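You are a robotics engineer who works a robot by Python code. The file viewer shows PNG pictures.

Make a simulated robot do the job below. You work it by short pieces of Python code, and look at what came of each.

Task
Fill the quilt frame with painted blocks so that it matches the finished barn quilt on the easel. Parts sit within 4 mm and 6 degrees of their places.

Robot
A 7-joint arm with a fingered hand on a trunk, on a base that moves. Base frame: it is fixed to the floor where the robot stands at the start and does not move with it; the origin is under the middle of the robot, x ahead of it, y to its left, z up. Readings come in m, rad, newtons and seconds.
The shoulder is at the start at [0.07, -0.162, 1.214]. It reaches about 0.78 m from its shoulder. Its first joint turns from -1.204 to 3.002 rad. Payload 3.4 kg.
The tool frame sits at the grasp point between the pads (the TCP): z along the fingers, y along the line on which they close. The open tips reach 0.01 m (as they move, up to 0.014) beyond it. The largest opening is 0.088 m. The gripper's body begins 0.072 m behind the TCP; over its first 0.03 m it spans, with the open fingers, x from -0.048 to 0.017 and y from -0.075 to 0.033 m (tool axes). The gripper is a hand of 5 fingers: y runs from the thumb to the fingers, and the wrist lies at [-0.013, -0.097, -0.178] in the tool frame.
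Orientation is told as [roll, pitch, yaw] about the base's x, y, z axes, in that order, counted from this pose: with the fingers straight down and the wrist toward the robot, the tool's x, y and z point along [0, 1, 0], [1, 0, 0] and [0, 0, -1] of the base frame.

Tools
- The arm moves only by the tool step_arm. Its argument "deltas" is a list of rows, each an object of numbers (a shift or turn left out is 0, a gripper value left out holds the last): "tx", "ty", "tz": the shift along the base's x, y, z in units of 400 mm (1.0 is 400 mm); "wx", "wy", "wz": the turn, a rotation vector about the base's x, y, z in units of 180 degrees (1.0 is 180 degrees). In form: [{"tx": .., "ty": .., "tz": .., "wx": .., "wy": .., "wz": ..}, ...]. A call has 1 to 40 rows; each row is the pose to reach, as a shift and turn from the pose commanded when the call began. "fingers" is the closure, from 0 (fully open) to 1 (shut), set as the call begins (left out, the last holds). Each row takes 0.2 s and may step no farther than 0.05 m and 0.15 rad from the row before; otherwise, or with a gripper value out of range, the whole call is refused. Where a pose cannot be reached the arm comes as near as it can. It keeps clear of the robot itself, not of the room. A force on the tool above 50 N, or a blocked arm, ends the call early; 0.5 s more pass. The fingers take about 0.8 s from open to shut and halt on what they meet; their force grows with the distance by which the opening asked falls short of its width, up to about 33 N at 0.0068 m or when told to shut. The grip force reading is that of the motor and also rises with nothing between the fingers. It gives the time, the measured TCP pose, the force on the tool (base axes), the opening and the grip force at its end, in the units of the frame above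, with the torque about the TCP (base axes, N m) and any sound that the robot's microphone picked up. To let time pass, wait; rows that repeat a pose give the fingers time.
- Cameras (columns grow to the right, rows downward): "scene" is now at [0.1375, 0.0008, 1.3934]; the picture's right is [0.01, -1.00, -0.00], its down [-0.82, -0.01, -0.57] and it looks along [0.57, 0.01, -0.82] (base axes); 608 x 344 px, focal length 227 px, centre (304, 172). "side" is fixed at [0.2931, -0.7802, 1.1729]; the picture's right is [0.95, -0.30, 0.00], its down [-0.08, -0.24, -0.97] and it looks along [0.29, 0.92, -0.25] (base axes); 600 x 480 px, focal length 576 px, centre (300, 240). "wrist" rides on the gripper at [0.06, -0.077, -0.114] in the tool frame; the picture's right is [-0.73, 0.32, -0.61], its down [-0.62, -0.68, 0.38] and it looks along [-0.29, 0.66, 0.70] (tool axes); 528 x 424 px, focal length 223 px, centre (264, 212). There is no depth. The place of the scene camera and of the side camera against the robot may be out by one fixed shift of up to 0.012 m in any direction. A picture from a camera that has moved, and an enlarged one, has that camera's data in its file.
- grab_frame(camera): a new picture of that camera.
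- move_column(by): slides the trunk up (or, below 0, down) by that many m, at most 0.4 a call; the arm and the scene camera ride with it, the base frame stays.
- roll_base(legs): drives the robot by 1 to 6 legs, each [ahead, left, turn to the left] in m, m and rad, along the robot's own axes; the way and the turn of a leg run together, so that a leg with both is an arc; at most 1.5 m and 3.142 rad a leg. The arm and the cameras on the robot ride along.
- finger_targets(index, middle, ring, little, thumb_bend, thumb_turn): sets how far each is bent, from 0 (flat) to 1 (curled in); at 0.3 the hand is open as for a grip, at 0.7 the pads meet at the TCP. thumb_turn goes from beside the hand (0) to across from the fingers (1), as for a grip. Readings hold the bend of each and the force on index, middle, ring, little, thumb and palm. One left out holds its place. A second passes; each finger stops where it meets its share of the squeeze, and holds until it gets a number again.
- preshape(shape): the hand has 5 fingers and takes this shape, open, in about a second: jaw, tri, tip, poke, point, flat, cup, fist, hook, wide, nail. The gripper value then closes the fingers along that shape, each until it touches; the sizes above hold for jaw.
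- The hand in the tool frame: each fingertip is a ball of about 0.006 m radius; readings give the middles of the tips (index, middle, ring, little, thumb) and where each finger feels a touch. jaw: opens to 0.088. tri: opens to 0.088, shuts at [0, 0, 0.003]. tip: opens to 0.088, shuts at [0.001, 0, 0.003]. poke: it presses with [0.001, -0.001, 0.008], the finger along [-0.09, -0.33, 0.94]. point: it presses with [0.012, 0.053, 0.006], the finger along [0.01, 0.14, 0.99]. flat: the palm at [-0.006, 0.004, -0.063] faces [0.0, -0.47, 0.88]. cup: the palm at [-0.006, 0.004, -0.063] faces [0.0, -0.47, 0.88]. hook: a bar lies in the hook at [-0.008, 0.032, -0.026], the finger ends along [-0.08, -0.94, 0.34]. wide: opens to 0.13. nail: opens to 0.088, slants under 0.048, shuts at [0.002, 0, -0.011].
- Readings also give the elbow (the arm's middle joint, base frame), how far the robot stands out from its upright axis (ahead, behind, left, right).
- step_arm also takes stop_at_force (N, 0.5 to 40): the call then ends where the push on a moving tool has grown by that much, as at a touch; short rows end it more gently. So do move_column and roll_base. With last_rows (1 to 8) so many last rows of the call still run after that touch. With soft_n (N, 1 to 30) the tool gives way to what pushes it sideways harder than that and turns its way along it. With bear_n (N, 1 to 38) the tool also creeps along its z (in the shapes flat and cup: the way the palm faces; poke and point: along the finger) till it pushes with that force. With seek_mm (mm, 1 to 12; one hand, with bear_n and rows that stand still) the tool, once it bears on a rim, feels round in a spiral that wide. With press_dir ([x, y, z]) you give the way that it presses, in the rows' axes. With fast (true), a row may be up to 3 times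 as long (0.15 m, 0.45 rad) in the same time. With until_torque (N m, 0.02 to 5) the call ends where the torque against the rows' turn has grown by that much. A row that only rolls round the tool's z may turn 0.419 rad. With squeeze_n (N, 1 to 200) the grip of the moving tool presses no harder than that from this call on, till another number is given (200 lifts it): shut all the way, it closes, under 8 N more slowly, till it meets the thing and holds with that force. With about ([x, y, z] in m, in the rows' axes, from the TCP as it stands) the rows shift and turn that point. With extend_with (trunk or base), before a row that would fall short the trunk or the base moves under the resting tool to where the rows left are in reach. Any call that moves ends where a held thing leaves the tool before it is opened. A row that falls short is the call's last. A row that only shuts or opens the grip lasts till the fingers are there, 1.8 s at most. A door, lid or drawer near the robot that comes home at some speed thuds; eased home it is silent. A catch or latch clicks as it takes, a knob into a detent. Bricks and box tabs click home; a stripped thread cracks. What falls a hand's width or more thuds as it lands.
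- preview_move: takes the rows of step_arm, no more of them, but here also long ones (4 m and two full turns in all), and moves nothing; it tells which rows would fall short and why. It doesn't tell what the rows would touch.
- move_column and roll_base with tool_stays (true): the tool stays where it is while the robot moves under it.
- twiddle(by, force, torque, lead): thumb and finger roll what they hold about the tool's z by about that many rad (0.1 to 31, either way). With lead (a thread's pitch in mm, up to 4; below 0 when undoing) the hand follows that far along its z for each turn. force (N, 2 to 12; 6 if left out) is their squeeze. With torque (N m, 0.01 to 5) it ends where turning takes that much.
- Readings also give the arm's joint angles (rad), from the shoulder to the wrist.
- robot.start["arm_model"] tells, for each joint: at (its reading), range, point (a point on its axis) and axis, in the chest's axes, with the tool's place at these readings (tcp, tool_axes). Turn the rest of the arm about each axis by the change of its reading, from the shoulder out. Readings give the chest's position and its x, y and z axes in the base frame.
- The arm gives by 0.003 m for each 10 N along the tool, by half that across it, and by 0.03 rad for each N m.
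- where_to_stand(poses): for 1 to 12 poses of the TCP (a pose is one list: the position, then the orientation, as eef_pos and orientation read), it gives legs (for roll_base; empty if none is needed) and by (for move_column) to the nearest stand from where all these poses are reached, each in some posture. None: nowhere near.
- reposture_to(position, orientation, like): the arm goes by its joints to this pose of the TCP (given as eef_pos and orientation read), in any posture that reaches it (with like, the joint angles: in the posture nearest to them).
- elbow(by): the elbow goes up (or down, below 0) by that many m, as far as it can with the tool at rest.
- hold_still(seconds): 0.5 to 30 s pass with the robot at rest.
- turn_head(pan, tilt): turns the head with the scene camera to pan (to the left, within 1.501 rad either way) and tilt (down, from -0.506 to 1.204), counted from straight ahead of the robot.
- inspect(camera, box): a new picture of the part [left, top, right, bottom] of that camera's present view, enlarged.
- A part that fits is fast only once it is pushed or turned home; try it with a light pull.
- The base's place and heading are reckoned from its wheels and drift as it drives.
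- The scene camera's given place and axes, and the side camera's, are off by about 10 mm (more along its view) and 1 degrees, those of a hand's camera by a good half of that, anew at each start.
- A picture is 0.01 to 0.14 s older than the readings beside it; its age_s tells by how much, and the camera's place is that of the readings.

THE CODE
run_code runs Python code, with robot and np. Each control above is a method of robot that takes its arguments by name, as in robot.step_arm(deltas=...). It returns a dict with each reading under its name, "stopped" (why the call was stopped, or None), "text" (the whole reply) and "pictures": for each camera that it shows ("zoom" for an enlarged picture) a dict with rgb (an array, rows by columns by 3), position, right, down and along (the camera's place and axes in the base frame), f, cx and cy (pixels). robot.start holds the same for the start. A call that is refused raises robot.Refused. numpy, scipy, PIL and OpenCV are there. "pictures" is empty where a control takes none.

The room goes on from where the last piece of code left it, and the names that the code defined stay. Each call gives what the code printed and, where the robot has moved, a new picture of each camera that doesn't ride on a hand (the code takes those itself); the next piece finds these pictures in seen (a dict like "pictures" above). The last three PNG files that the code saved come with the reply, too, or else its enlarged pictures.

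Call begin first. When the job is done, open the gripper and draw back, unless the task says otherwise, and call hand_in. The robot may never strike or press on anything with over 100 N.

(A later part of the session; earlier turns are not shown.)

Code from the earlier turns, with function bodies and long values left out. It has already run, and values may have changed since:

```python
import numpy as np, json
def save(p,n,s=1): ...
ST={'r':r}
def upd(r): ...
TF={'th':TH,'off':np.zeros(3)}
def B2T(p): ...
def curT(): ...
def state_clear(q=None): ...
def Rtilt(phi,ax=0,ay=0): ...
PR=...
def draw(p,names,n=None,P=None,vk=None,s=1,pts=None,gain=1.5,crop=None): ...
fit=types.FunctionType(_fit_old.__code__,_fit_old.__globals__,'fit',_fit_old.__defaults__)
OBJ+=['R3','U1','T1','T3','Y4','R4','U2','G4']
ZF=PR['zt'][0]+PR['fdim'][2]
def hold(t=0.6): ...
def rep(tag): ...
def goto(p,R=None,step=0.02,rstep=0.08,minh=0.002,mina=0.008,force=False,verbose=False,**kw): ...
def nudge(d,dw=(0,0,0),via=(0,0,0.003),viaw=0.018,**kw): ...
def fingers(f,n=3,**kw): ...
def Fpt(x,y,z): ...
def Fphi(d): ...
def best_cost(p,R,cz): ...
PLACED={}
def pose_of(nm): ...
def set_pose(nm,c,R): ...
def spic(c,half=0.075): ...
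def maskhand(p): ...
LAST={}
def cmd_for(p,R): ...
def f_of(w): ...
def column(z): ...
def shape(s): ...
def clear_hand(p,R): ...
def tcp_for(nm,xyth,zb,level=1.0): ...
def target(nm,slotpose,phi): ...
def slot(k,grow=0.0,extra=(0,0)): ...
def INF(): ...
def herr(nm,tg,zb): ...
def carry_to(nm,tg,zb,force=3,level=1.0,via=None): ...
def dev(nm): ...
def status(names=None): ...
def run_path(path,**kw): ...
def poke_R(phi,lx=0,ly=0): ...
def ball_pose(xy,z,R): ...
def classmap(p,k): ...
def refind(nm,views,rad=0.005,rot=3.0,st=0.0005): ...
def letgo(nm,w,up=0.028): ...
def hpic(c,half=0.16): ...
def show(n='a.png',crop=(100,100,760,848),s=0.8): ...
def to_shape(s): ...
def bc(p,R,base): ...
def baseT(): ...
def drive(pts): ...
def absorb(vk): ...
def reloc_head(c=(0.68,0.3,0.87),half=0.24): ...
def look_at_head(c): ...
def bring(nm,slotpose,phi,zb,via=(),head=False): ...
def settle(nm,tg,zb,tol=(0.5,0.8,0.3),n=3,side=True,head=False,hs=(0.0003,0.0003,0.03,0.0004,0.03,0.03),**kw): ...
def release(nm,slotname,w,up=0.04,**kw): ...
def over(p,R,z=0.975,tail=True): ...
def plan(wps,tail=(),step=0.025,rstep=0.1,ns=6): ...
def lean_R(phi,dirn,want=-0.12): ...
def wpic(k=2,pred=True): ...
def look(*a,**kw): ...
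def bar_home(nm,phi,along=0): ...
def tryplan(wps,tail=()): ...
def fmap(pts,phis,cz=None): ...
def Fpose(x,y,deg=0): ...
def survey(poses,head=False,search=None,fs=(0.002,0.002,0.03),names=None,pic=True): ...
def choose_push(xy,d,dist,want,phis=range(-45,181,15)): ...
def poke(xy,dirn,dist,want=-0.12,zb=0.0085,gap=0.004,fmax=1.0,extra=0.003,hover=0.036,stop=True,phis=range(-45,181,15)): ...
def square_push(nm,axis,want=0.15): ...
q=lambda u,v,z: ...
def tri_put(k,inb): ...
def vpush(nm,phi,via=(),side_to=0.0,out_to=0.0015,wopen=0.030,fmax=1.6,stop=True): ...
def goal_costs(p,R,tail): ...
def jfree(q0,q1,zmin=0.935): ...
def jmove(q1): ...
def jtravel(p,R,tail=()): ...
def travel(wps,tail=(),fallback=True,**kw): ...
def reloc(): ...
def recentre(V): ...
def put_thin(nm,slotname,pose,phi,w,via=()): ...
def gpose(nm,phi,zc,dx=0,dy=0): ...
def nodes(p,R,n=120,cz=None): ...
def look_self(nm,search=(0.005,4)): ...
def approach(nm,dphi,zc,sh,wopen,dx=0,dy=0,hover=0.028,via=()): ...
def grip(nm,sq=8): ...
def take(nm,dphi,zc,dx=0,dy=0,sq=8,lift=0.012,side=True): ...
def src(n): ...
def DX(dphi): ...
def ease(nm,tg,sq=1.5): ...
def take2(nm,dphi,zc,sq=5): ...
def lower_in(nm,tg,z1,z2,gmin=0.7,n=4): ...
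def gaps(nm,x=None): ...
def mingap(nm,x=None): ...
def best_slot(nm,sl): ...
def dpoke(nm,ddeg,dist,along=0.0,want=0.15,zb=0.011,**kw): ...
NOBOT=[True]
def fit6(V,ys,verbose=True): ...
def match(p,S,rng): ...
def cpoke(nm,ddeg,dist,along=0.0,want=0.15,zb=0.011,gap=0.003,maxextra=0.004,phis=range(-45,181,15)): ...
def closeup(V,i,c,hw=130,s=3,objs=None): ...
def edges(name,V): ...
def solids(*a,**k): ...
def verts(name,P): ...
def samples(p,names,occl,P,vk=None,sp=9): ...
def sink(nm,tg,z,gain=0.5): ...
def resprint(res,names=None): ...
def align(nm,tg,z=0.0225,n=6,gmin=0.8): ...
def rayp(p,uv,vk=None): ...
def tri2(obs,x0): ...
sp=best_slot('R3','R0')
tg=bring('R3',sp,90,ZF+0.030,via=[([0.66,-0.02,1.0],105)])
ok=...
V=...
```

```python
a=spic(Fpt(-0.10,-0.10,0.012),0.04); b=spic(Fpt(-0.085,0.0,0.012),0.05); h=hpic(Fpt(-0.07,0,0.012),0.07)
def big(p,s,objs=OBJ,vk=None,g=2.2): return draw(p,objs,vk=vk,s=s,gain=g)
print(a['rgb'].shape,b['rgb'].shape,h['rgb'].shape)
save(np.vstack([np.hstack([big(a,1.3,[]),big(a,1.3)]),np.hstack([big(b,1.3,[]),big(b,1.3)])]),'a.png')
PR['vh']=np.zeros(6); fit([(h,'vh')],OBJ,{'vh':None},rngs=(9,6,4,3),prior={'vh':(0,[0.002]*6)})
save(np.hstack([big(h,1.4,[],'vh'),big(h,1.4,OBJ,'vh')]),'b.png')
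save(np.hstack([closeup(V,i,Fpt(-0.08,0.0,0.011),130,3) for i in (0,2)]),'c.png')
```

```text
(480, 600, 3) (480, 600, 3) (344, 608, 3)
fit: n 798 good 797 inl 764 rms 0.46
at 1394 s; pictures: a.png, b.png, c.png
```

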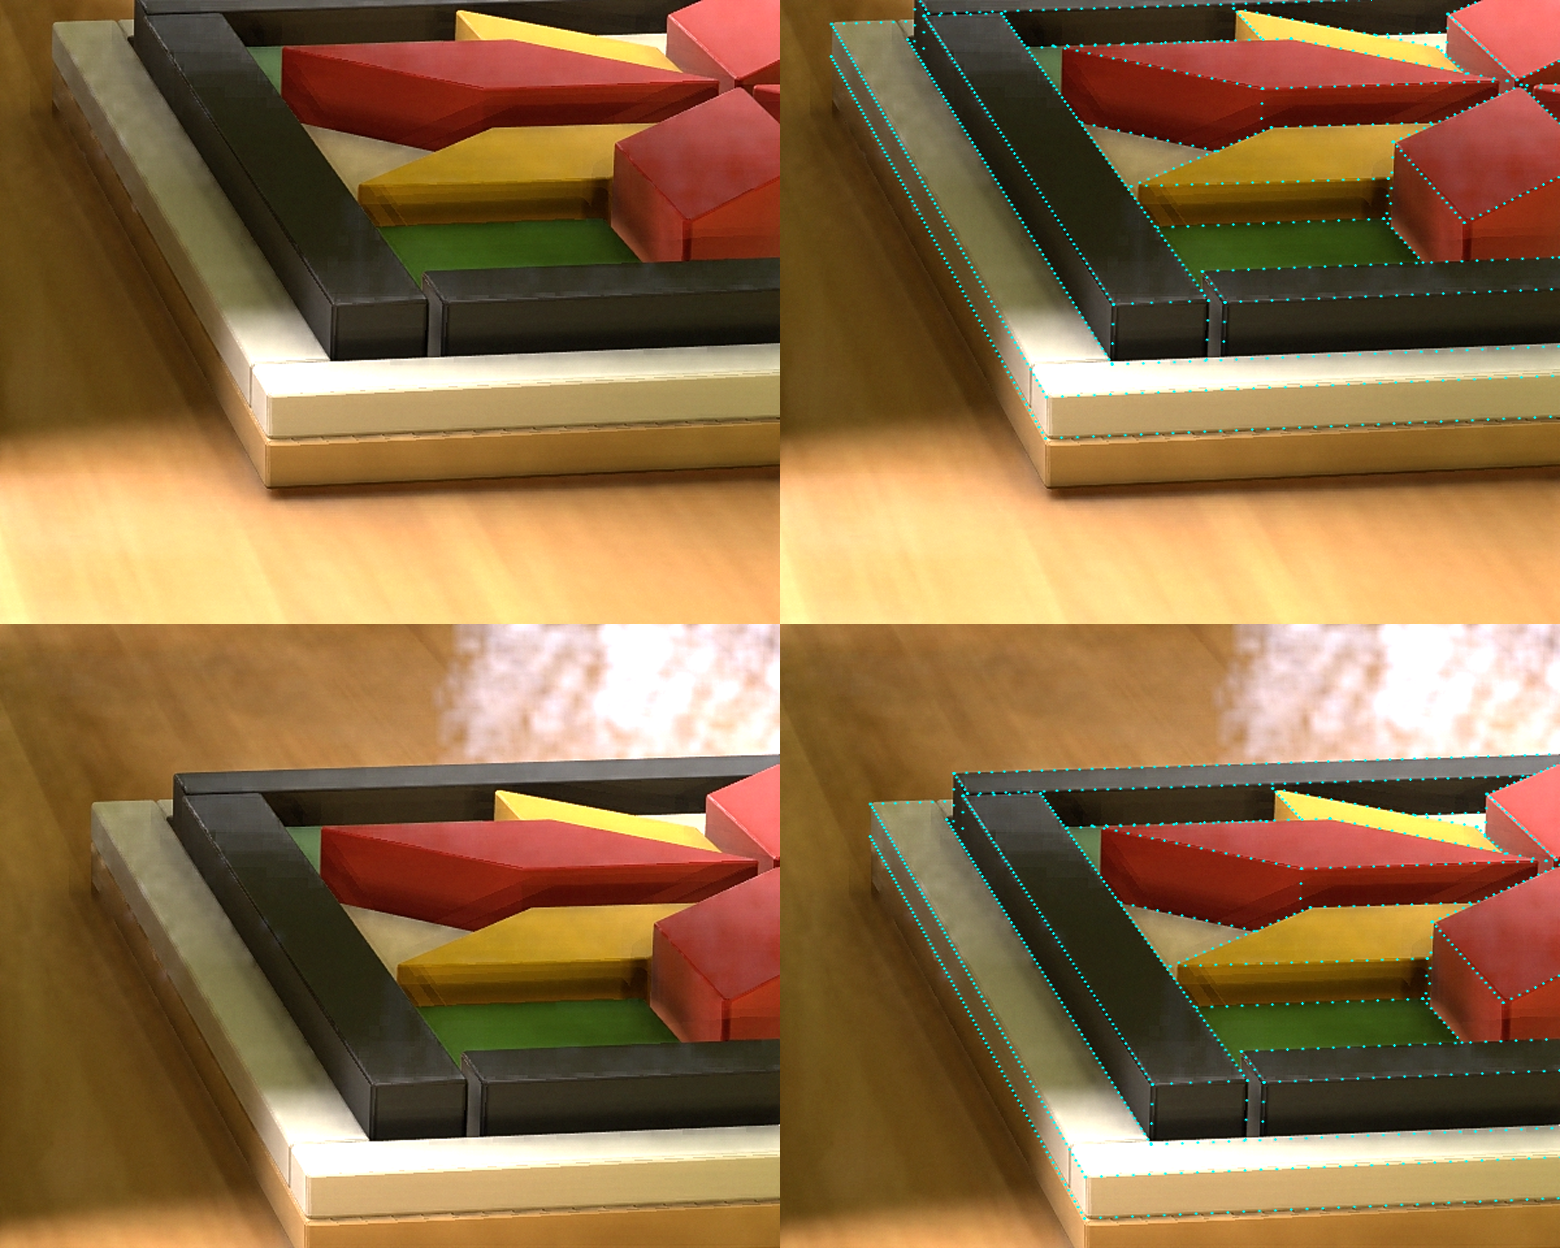

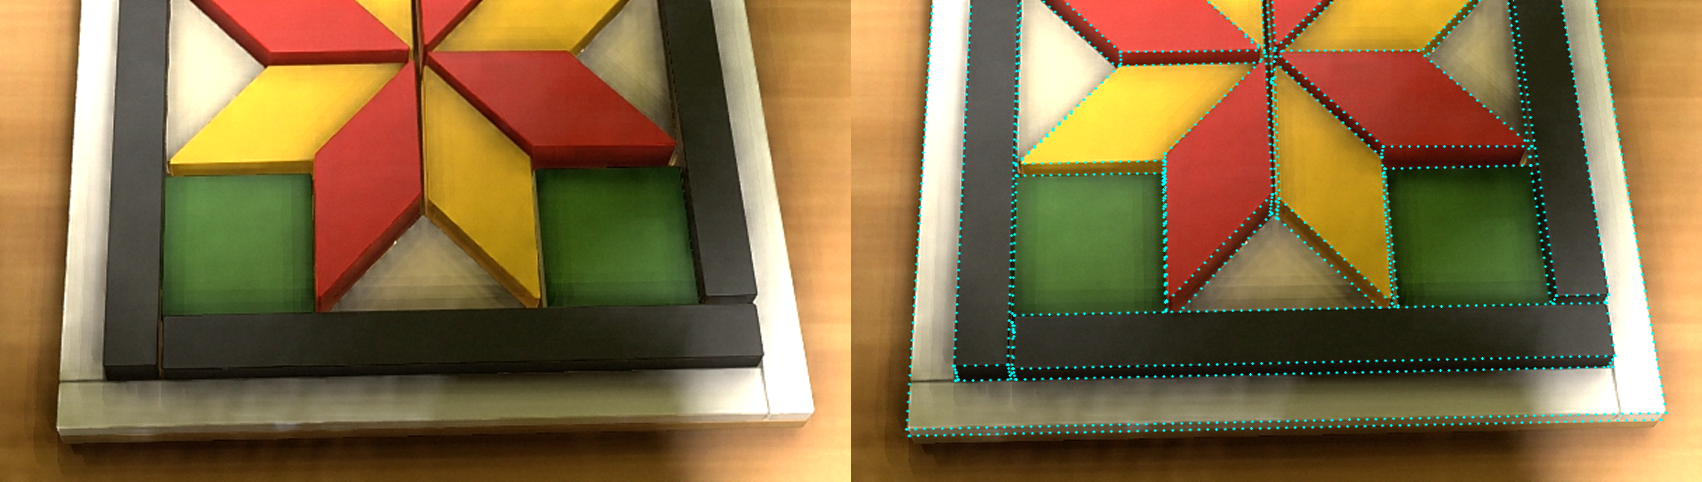

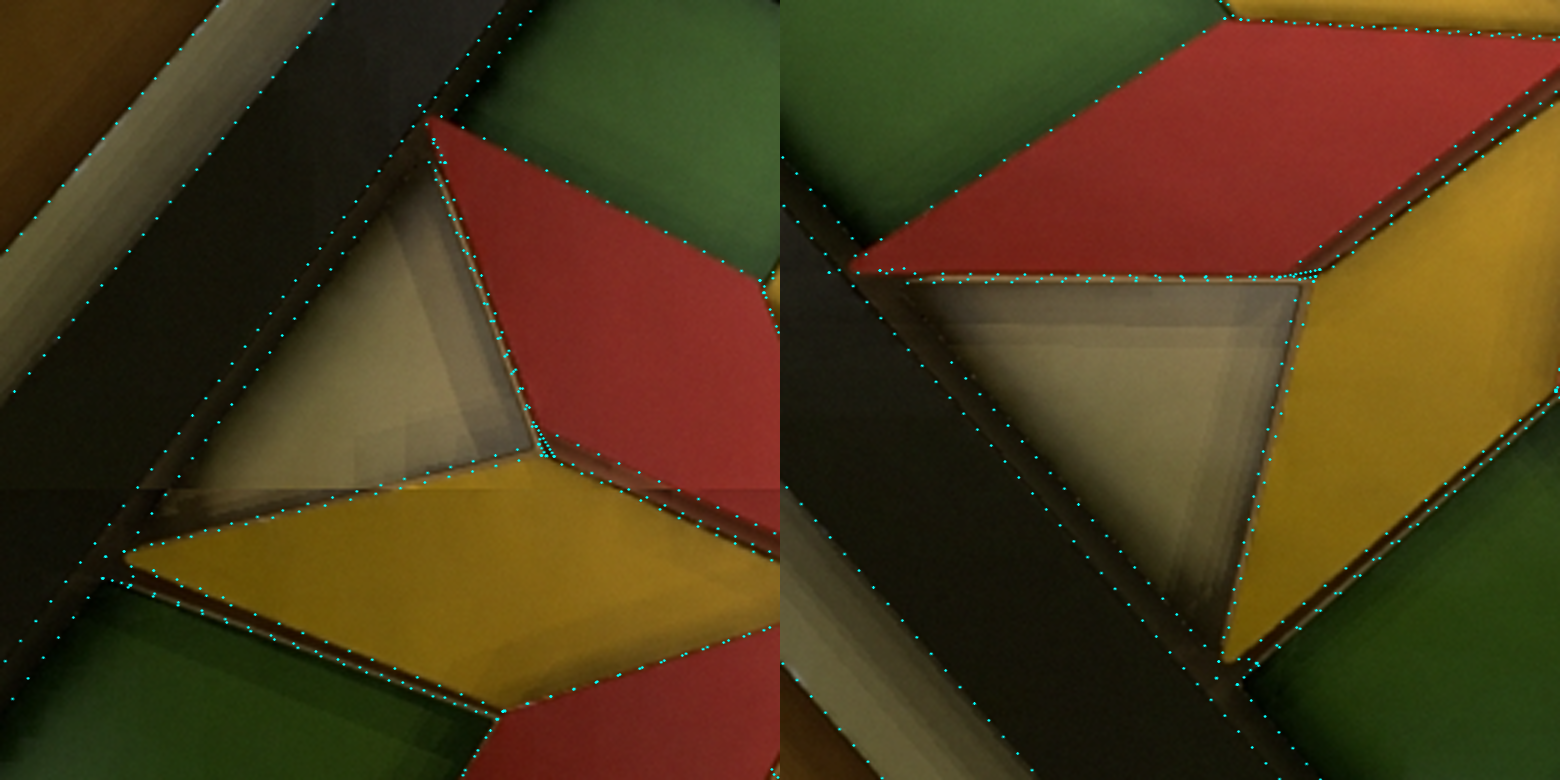

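```python
print(TF, B2T(np.zeros(3)), ST['r']['stands out'])
column(1.44)
for p_,R_ in (([0.66,-0.12,1.2],Rtilt(0,25,0)),([0.66,-0.15,1.2],Rtilt(20,15,10))): print(best_cost(np.array(p_),R_,None))
travel([([0.66,-0.15,1.2],Rtilt(20,15,10))]); shape('jaw'); fingers(0.0)
print(curT()[0],B2T(np.array(ST['r']['elbow'])),state_clear(),ST['r']['opening'])
```

```text
{'th': np.float64(-0.206225262434495), 'off': array([ 0.0021, -0.0003,  0.    ])} [ 0.0021 -0.0003  0.    ] [0.524, 0.261, 0.261, 0.472]
0.0
0.0
2 legs; at [ 0.6596 -0.1493  1.2002] phi 20.0 err [ 0.4 -0.7 -0.2] q [1.623, 1.953, -1.759, 1.794, 1.758, -1.096, -0.195] clr [0.148 0.186] chz 1.4394
[ 0.6593 -0.15    1.1999] [ 0.3681 -0.2113  1.4294] (np.float64(0.14767893945758526), np.float64(0.18641862509742196)) 0.0832
at 1401 s; pictures: scene, side
```

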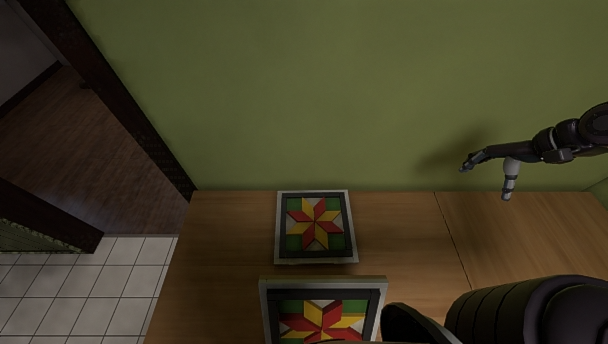

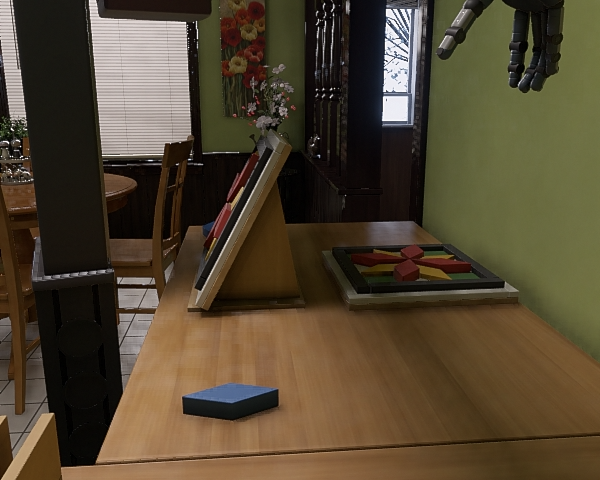

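```python
drive([(0.05,0.20,0.30)])
r=upd(robot.turn_head(pan=-0.3,tilt=0.9)); hold(1.0)
f=hpic(Fpt(0,0,0.01),0.16); e=hpic(np.array([0.41,0.2,0.99]),0.19)
save(np.hstack([draw(e,[],s=1.5,gain=1.8),draw(f,[],s=1.5,gain=1.8)]),'a.png')
w=hpic(np.array([0.55,0.2,0.9]),0.45); save(draw(w,[],s=2,gain=1.6),'b.png')
```

```text
base [0.0532 0.2013 0.3022] None False
at 1406 s; pictures: scene, side, a.png, b.png
```

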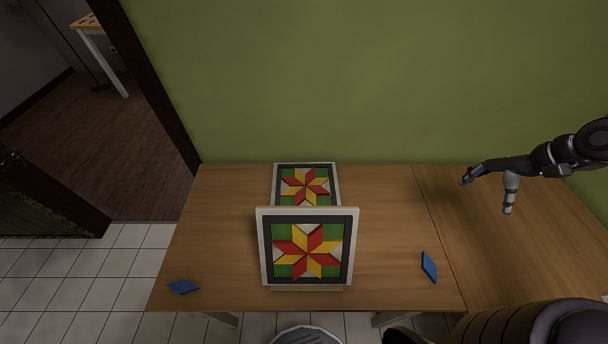

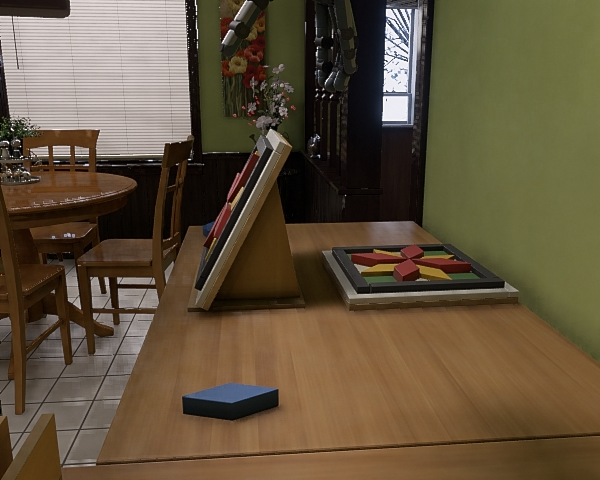

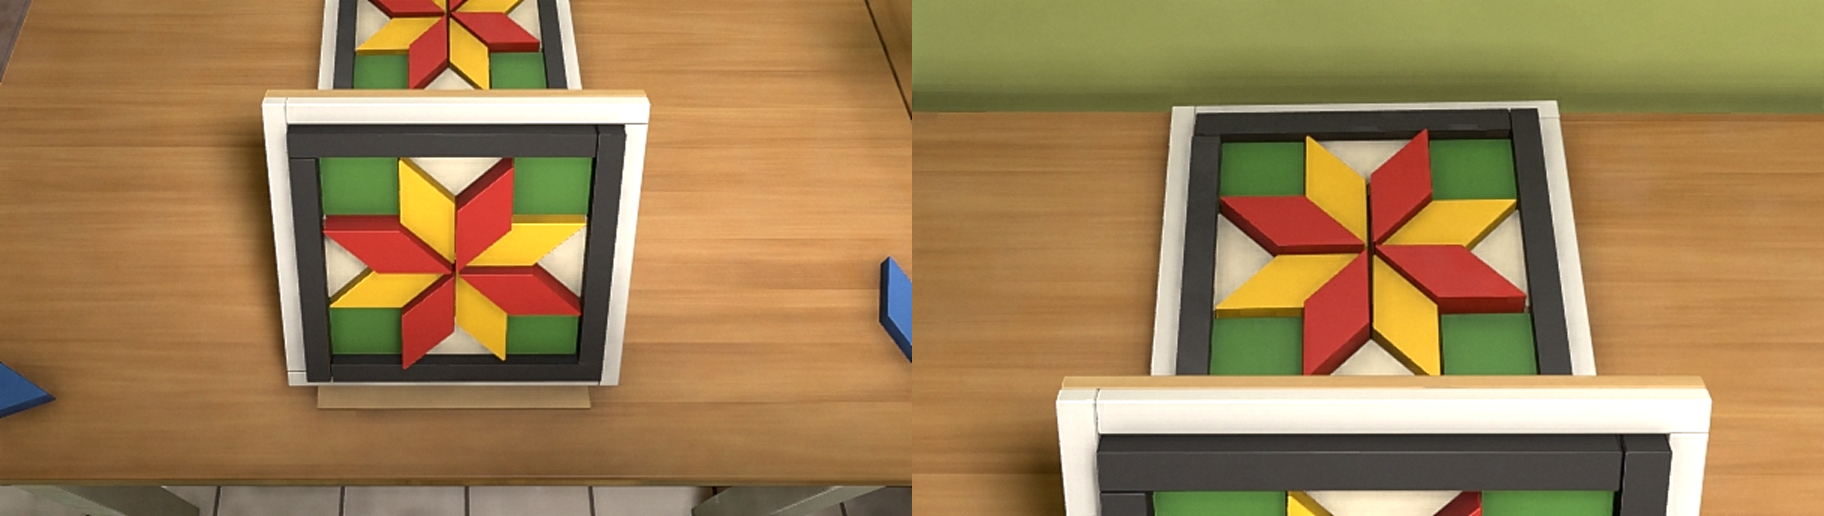

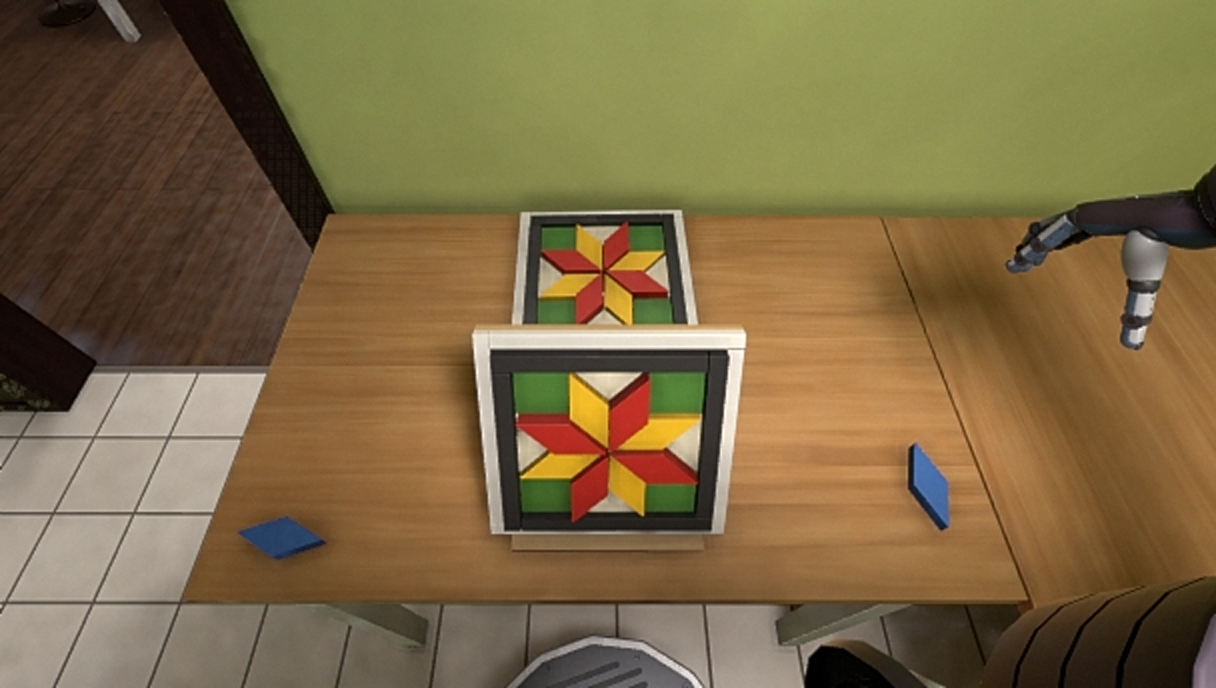

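Request:
hand_in()

```text
Handed in.
```

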